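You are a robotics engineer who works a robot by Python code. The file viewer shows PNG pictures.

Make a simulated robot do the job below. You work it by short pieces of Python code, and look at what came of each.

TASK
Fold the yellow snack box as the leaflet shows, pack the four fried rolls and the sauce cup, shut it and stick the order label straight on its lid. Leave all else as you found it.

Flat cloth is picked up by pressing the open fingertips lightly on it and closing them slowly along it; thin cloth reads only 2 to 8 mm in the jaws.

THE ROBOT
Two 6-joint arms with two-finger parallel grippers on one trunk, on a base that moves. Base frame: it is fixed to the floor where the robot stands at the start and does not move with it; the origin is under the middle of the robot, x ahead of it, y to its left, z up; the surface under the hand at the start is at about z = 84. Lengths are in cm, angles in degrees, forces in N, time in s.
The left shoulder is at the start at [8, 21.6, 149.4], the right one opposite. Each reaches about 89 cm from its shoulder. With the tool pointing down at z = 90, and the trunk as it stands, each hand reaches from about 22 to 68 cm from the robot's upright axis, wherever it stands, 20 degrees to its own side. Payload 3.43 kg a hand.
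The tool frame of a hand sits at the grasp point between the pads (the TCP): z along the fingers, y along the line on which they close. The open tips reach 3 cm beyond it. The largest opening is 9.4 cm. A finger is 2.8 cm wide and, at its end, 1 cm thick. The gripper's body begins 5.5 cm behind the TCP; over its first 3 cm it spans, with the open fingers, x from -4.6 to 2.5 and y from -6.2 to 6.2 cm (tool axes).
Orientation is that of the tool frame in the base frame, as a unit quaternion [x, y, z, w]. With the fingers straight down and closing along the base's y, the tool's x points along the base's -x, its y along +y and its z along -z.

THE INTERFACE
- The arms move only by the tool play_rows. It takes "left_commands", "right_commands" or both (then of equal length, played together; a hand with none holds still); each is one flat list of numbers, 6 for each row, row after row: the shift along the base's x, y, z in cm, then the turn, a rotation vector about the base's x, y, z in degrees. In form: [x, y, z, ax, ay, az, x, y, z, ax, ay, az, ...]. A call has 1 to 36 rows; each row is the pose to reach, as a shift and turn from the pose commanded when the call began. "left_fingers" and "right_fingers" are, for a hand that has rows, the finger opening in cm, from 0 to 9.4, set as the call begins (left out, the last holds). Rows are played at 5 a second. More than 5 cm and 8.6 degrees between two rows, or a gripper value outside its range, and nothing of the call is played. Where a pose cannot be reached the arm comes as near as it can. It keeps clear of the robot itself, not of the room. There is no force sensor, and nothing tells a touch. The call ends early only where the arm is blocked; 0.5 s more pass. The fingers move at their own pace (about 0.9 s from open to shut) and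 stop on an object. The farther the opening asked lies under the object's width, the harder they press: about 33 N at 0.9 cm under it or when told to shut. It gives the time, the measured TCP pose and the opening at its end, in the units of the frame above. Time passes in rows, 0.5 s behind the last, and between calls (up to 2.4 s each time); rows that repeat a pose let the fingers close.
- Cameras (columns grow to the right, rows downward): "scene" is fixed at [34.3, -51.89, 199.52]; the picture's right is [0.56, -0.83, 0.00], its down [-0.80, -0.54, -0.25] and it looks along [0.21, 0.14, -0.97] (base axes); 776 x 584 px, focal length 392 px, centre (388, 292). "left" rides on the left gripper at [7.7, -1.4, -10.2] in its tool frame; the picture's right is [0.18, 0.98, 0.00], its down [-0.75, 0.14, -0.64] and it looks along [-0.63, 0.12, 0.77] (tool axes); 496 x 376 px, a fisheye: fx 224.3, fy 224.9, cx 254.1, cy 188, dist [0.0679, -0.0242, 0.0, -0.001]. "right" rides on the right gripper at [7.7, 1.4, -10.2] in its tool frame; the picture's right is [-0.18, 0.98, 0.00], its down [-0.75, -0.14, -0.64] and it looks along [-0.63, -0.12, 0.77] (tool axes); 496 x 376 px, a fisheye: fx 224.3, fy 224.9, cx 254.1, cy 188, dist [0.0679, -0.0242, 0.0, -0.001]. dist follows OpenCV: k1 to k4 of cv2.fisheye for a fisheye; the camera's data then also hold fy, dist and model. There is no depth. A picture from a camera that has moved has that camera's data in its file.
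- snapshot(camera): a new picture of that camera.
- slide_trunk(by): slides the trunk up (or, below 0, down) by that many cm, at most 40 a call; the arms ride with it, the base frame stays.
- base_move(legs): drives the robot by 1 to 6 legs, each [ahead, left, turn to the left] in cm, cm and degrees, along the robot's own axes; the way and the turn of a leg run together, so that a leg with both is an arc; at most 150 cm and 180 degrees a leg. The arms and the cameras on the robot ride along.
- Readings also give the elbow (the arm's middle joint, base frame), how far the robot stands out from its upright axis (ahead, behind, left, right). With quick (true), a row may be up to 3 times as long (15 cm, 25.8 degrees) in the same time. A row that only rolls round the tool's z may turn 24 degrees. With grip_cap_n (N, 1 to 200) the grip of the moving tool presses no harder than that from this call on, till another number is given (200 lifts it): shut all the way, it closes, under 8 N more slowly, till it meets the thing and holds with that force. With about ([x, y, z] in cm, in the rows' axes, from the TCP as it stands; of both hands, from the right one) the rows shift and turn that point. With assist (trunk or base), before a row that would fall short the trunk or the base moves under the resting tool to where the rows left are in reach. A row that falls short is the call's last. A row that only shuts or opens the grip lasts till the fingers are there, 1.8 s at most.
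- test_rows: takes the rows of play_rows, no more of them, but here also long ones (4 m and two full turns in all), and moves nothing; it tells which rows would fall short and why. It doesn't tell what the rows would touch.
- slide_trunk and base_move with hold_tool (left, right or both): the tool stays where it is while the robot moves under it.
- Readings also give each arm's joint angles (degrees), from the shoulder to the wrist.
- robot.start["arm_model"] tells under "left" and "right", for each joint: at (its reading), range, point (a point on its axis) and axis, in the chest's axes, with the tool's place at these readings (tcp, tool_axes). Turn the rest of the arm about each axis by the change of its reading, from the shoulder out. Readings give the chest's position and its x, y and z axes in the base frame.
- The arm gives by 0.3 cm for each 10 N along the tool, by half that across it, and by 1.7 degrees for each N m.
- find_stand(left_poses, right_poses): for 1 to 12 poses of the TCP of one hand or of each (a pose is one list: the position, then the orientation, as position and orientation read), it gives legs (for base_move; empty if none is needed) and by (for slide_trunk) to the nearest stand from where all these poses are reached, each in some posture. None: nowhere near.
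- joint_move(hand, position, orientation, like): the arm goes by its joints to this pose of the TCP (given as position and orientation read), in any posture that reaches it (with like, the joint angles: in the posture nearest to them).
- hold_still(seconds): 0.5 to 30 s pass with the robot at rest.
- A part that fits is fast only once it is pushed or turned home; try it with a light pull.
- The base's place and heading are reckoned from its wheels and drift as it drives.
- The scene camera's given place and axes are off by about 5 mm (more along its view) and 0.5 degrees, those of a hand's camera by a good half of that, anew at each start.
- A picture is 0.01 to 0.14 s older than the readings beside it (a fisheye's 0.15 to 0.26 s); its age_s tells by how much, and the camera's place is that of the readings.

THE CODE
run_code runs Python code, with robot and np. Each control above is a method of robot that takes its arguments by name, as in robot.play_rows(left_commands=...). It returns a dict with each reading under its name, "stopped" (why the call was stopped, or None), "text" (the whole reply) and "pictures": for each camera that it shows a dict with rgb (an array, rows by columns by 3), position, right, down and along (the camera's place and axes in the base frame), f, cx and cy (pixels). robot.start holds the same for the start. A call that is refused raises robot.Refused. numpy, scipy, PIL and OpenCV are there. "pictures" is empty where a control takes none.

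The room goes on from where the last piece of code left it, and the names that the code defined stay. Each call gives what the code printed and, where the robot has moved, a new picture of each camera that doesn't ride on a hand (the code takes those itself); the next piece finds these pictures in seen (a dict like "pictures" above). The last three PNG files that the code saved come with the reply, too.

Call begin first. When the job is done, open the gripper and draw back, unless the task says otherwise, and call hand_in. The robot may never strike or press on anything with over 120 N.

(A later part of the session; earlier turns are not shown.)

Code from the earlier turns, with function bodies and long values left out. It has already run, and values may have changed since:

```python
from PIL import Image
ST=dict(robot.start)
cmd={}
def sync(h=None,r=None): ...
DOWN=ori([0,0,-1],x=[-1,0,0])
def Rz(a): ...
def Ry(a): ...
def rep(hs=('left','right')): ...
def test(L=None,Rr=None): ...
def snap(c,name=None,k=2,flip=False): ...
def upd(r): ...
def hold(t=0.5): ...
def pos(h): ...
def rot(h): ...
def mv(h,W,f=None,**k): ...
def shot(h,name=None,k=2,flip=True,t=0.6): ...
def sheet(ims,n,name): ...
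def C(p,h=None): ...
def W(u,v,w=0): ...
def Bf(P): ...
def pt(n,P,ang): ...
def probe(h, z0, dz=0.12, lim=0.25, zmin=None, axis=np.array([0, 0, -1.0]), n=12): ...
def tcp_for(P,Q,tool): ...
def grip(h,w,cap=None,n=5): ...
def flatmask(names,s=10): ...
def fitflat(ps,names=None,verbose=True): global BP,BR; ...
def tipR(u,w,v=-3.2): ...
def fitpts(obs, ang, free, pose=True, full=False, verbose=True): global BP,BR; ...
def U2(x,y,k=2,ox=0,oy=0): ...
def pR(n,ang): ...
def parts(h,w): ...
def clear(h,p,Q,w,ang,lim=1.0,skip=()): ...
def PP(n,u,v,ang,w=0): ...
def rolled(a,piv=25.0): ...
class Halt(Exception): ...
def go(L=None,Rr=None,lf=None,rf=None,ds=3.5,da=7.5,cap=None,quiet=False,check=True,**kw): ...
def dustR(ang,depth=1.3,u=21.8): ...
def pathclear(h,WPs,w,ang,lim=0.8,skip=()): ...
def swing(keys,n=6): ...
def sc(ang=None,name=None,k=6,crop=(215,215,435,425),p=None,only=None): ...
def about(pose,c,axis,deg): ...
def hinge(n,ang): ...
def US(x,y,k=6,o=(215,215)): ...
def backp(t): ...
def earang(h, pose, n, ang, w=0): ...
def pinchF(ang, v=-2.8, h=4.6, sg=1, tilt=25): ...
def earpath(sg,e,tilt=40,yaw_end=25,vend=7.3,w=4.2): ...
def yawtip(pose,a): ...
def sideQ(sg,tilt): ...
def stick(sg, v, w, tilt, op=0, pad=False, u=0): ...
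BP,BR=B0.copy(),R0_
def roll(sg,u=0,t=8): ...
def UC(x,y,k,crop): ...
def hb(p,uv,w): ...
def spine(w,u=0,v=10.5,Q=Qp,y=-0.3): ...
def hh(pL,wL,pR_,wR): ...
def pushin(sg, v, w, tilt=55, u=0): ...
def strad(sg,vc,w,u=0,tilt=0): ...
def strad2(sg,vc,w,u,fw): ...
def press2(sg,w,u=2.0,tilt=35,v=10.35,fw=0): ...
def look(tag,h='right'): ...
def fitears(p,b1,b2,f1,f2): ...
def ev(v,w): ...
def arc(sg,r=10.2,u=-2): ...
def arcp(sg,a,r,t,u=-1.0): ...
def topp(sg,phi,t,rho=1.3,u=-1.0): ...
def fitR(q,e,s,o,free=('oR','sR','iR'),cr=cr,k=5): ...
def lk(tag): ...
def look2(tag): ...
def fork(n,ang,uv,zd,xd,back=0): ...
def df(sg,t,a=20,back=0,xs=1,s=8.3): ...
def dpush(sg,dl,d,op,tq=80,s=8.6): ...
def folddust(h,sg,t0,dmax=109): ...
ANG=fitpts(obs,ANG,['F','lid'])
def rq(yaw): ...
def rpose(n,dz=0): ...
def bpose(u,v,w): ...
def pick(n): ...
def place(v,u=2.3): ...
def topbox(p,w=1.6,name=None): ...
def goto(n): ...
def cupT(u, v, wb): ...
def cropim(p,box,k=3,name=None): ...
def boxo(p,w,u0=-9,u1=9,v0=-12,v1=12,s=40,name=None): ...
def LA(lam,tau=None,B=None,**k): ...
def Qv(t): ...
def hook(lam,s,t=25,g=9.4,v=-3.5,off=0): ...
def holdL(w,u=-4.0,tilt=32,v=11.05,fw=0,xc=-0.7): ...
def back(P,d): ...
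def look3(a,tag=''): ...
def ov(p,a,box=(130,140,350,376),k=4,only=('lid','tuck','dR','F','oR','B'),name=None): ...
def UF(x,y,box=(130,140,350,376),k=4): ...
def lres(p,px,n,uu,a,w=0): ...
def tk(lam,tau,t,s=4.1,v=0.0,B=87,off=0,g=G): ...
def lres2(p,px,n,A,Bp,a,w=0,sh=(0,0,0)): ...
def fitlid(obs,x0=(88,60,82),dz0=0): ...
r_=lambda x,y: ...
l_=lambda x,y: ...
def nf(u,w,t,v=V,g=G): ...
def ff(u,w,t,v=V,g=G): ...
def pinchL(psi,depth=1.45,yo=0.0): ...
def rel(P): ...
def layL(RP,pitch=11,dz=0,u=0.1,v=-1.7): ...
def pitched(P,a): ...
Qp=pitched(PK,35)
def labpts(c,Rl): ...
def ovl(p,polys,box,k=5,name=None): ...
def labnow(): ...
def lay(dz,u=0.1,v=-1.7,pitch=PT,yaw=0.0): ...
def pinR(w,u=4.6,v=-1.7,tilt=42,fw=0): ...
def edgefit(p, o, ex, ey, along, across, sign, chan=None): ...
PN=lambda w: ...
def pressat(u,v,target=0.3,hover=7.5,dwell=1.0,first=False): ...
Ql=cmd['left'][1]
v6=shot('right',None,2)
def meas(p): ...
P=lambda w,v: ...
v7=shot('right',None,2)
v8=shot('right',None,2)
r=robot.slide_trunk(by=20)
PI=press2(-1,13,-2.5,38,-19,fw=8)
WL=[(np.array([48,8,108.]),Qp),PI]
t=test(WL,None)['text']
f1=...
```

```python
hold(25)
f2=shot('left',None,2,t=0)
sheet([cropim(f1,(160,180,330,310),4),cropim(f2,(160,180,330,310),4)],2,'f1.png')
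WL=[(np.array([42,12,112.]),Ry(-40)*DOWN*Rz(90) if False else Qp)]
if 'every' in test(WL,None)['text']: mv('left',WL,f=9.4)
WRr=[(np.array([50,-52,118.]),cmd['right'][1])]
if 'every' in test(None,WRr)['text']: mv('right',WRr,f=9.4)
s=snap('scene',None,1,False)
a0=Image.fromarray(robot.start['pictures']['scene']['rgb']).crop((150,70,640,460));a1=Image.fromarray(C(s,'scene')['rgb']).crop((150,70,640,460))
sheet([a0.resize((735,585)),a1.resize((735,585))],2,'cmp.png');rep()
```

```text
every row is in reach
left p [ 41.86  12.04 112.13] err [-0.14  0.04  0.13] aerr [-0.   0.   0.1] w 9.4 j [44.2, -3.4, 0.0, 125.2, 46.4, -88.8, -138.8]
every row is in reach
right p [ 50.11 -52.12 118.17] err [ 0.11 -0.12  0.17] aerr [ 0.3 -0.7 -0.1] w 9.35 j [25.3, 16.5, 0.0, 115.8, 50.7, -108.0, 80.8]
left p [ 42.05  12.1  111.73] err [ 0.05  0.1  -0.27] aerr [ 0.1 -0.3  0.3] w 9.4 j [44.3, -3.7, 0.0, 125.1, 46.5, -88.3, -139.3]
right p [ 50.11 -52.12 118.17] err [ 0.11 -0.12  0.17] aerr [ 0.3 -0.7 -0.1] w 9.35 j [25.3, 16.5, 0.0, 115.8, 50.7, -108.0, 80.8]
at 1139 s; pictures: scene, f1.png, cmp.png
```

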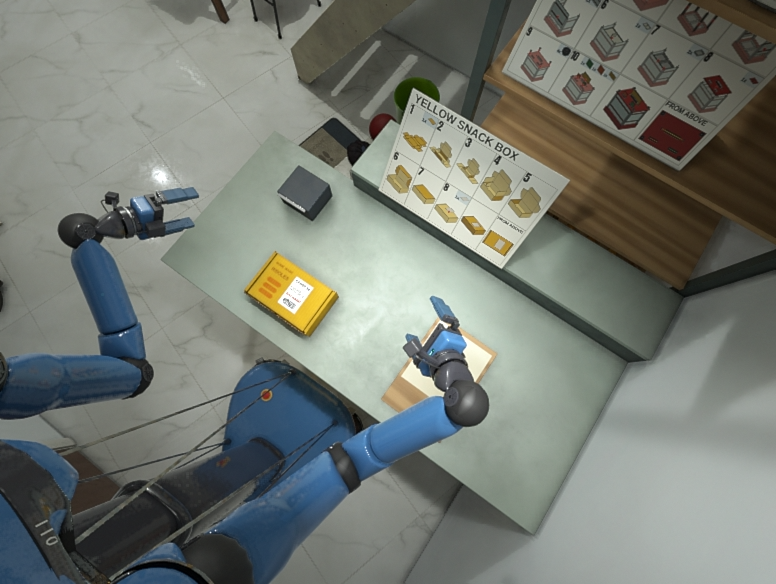

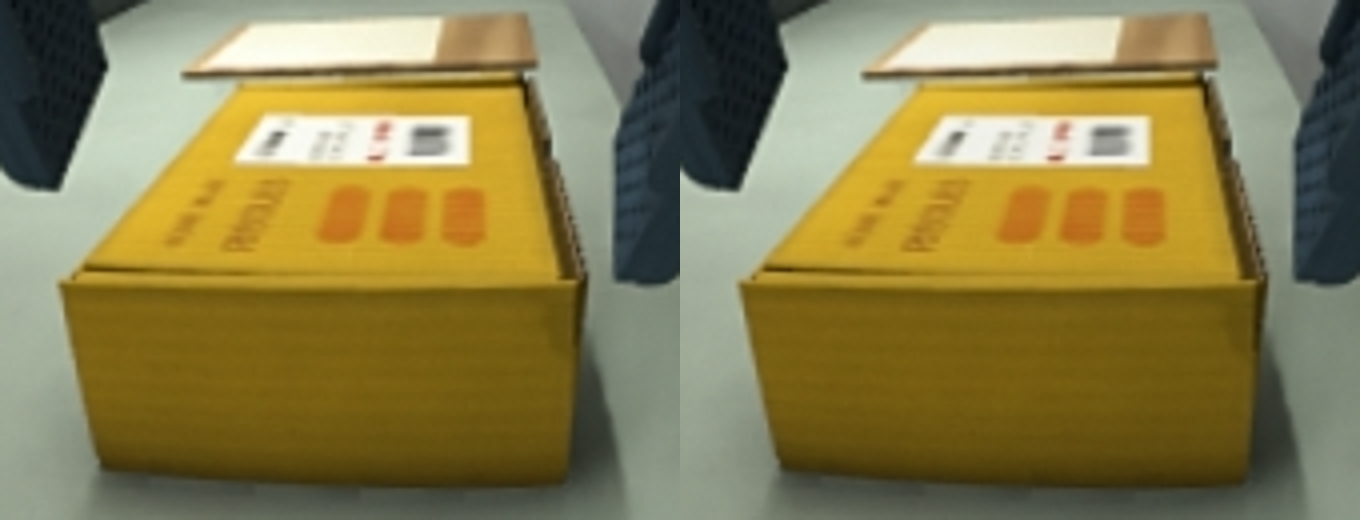

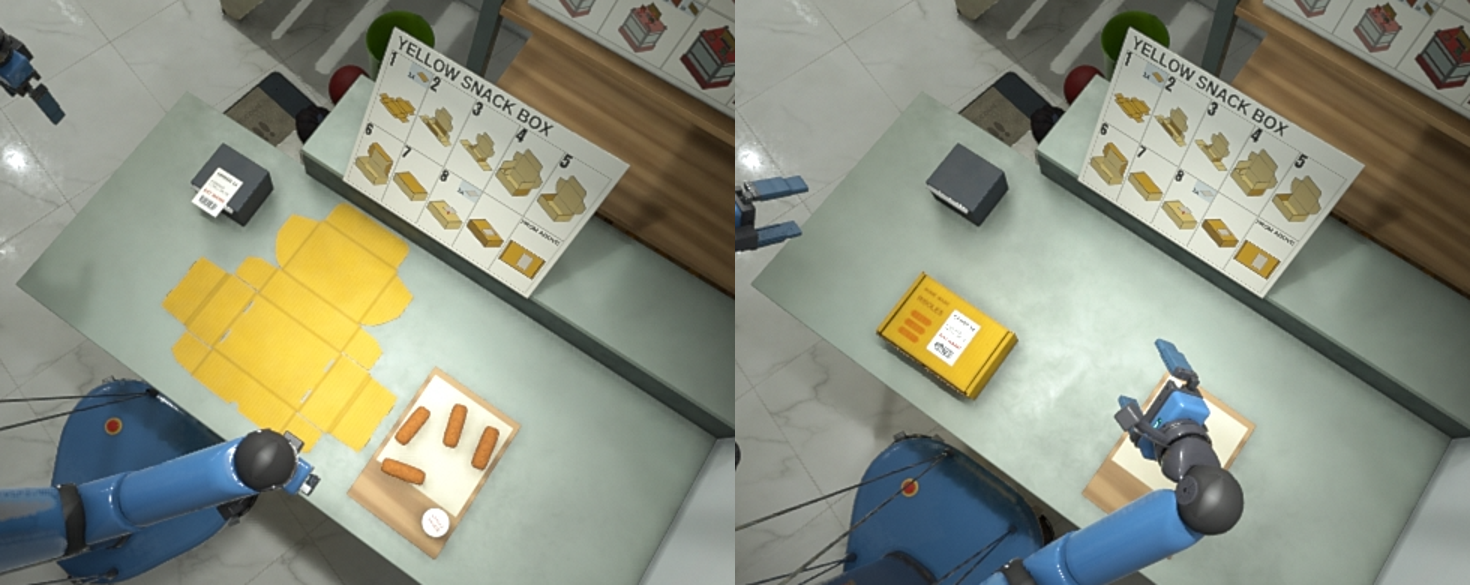

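Request:
hand_in()

```text
Handed in.
```

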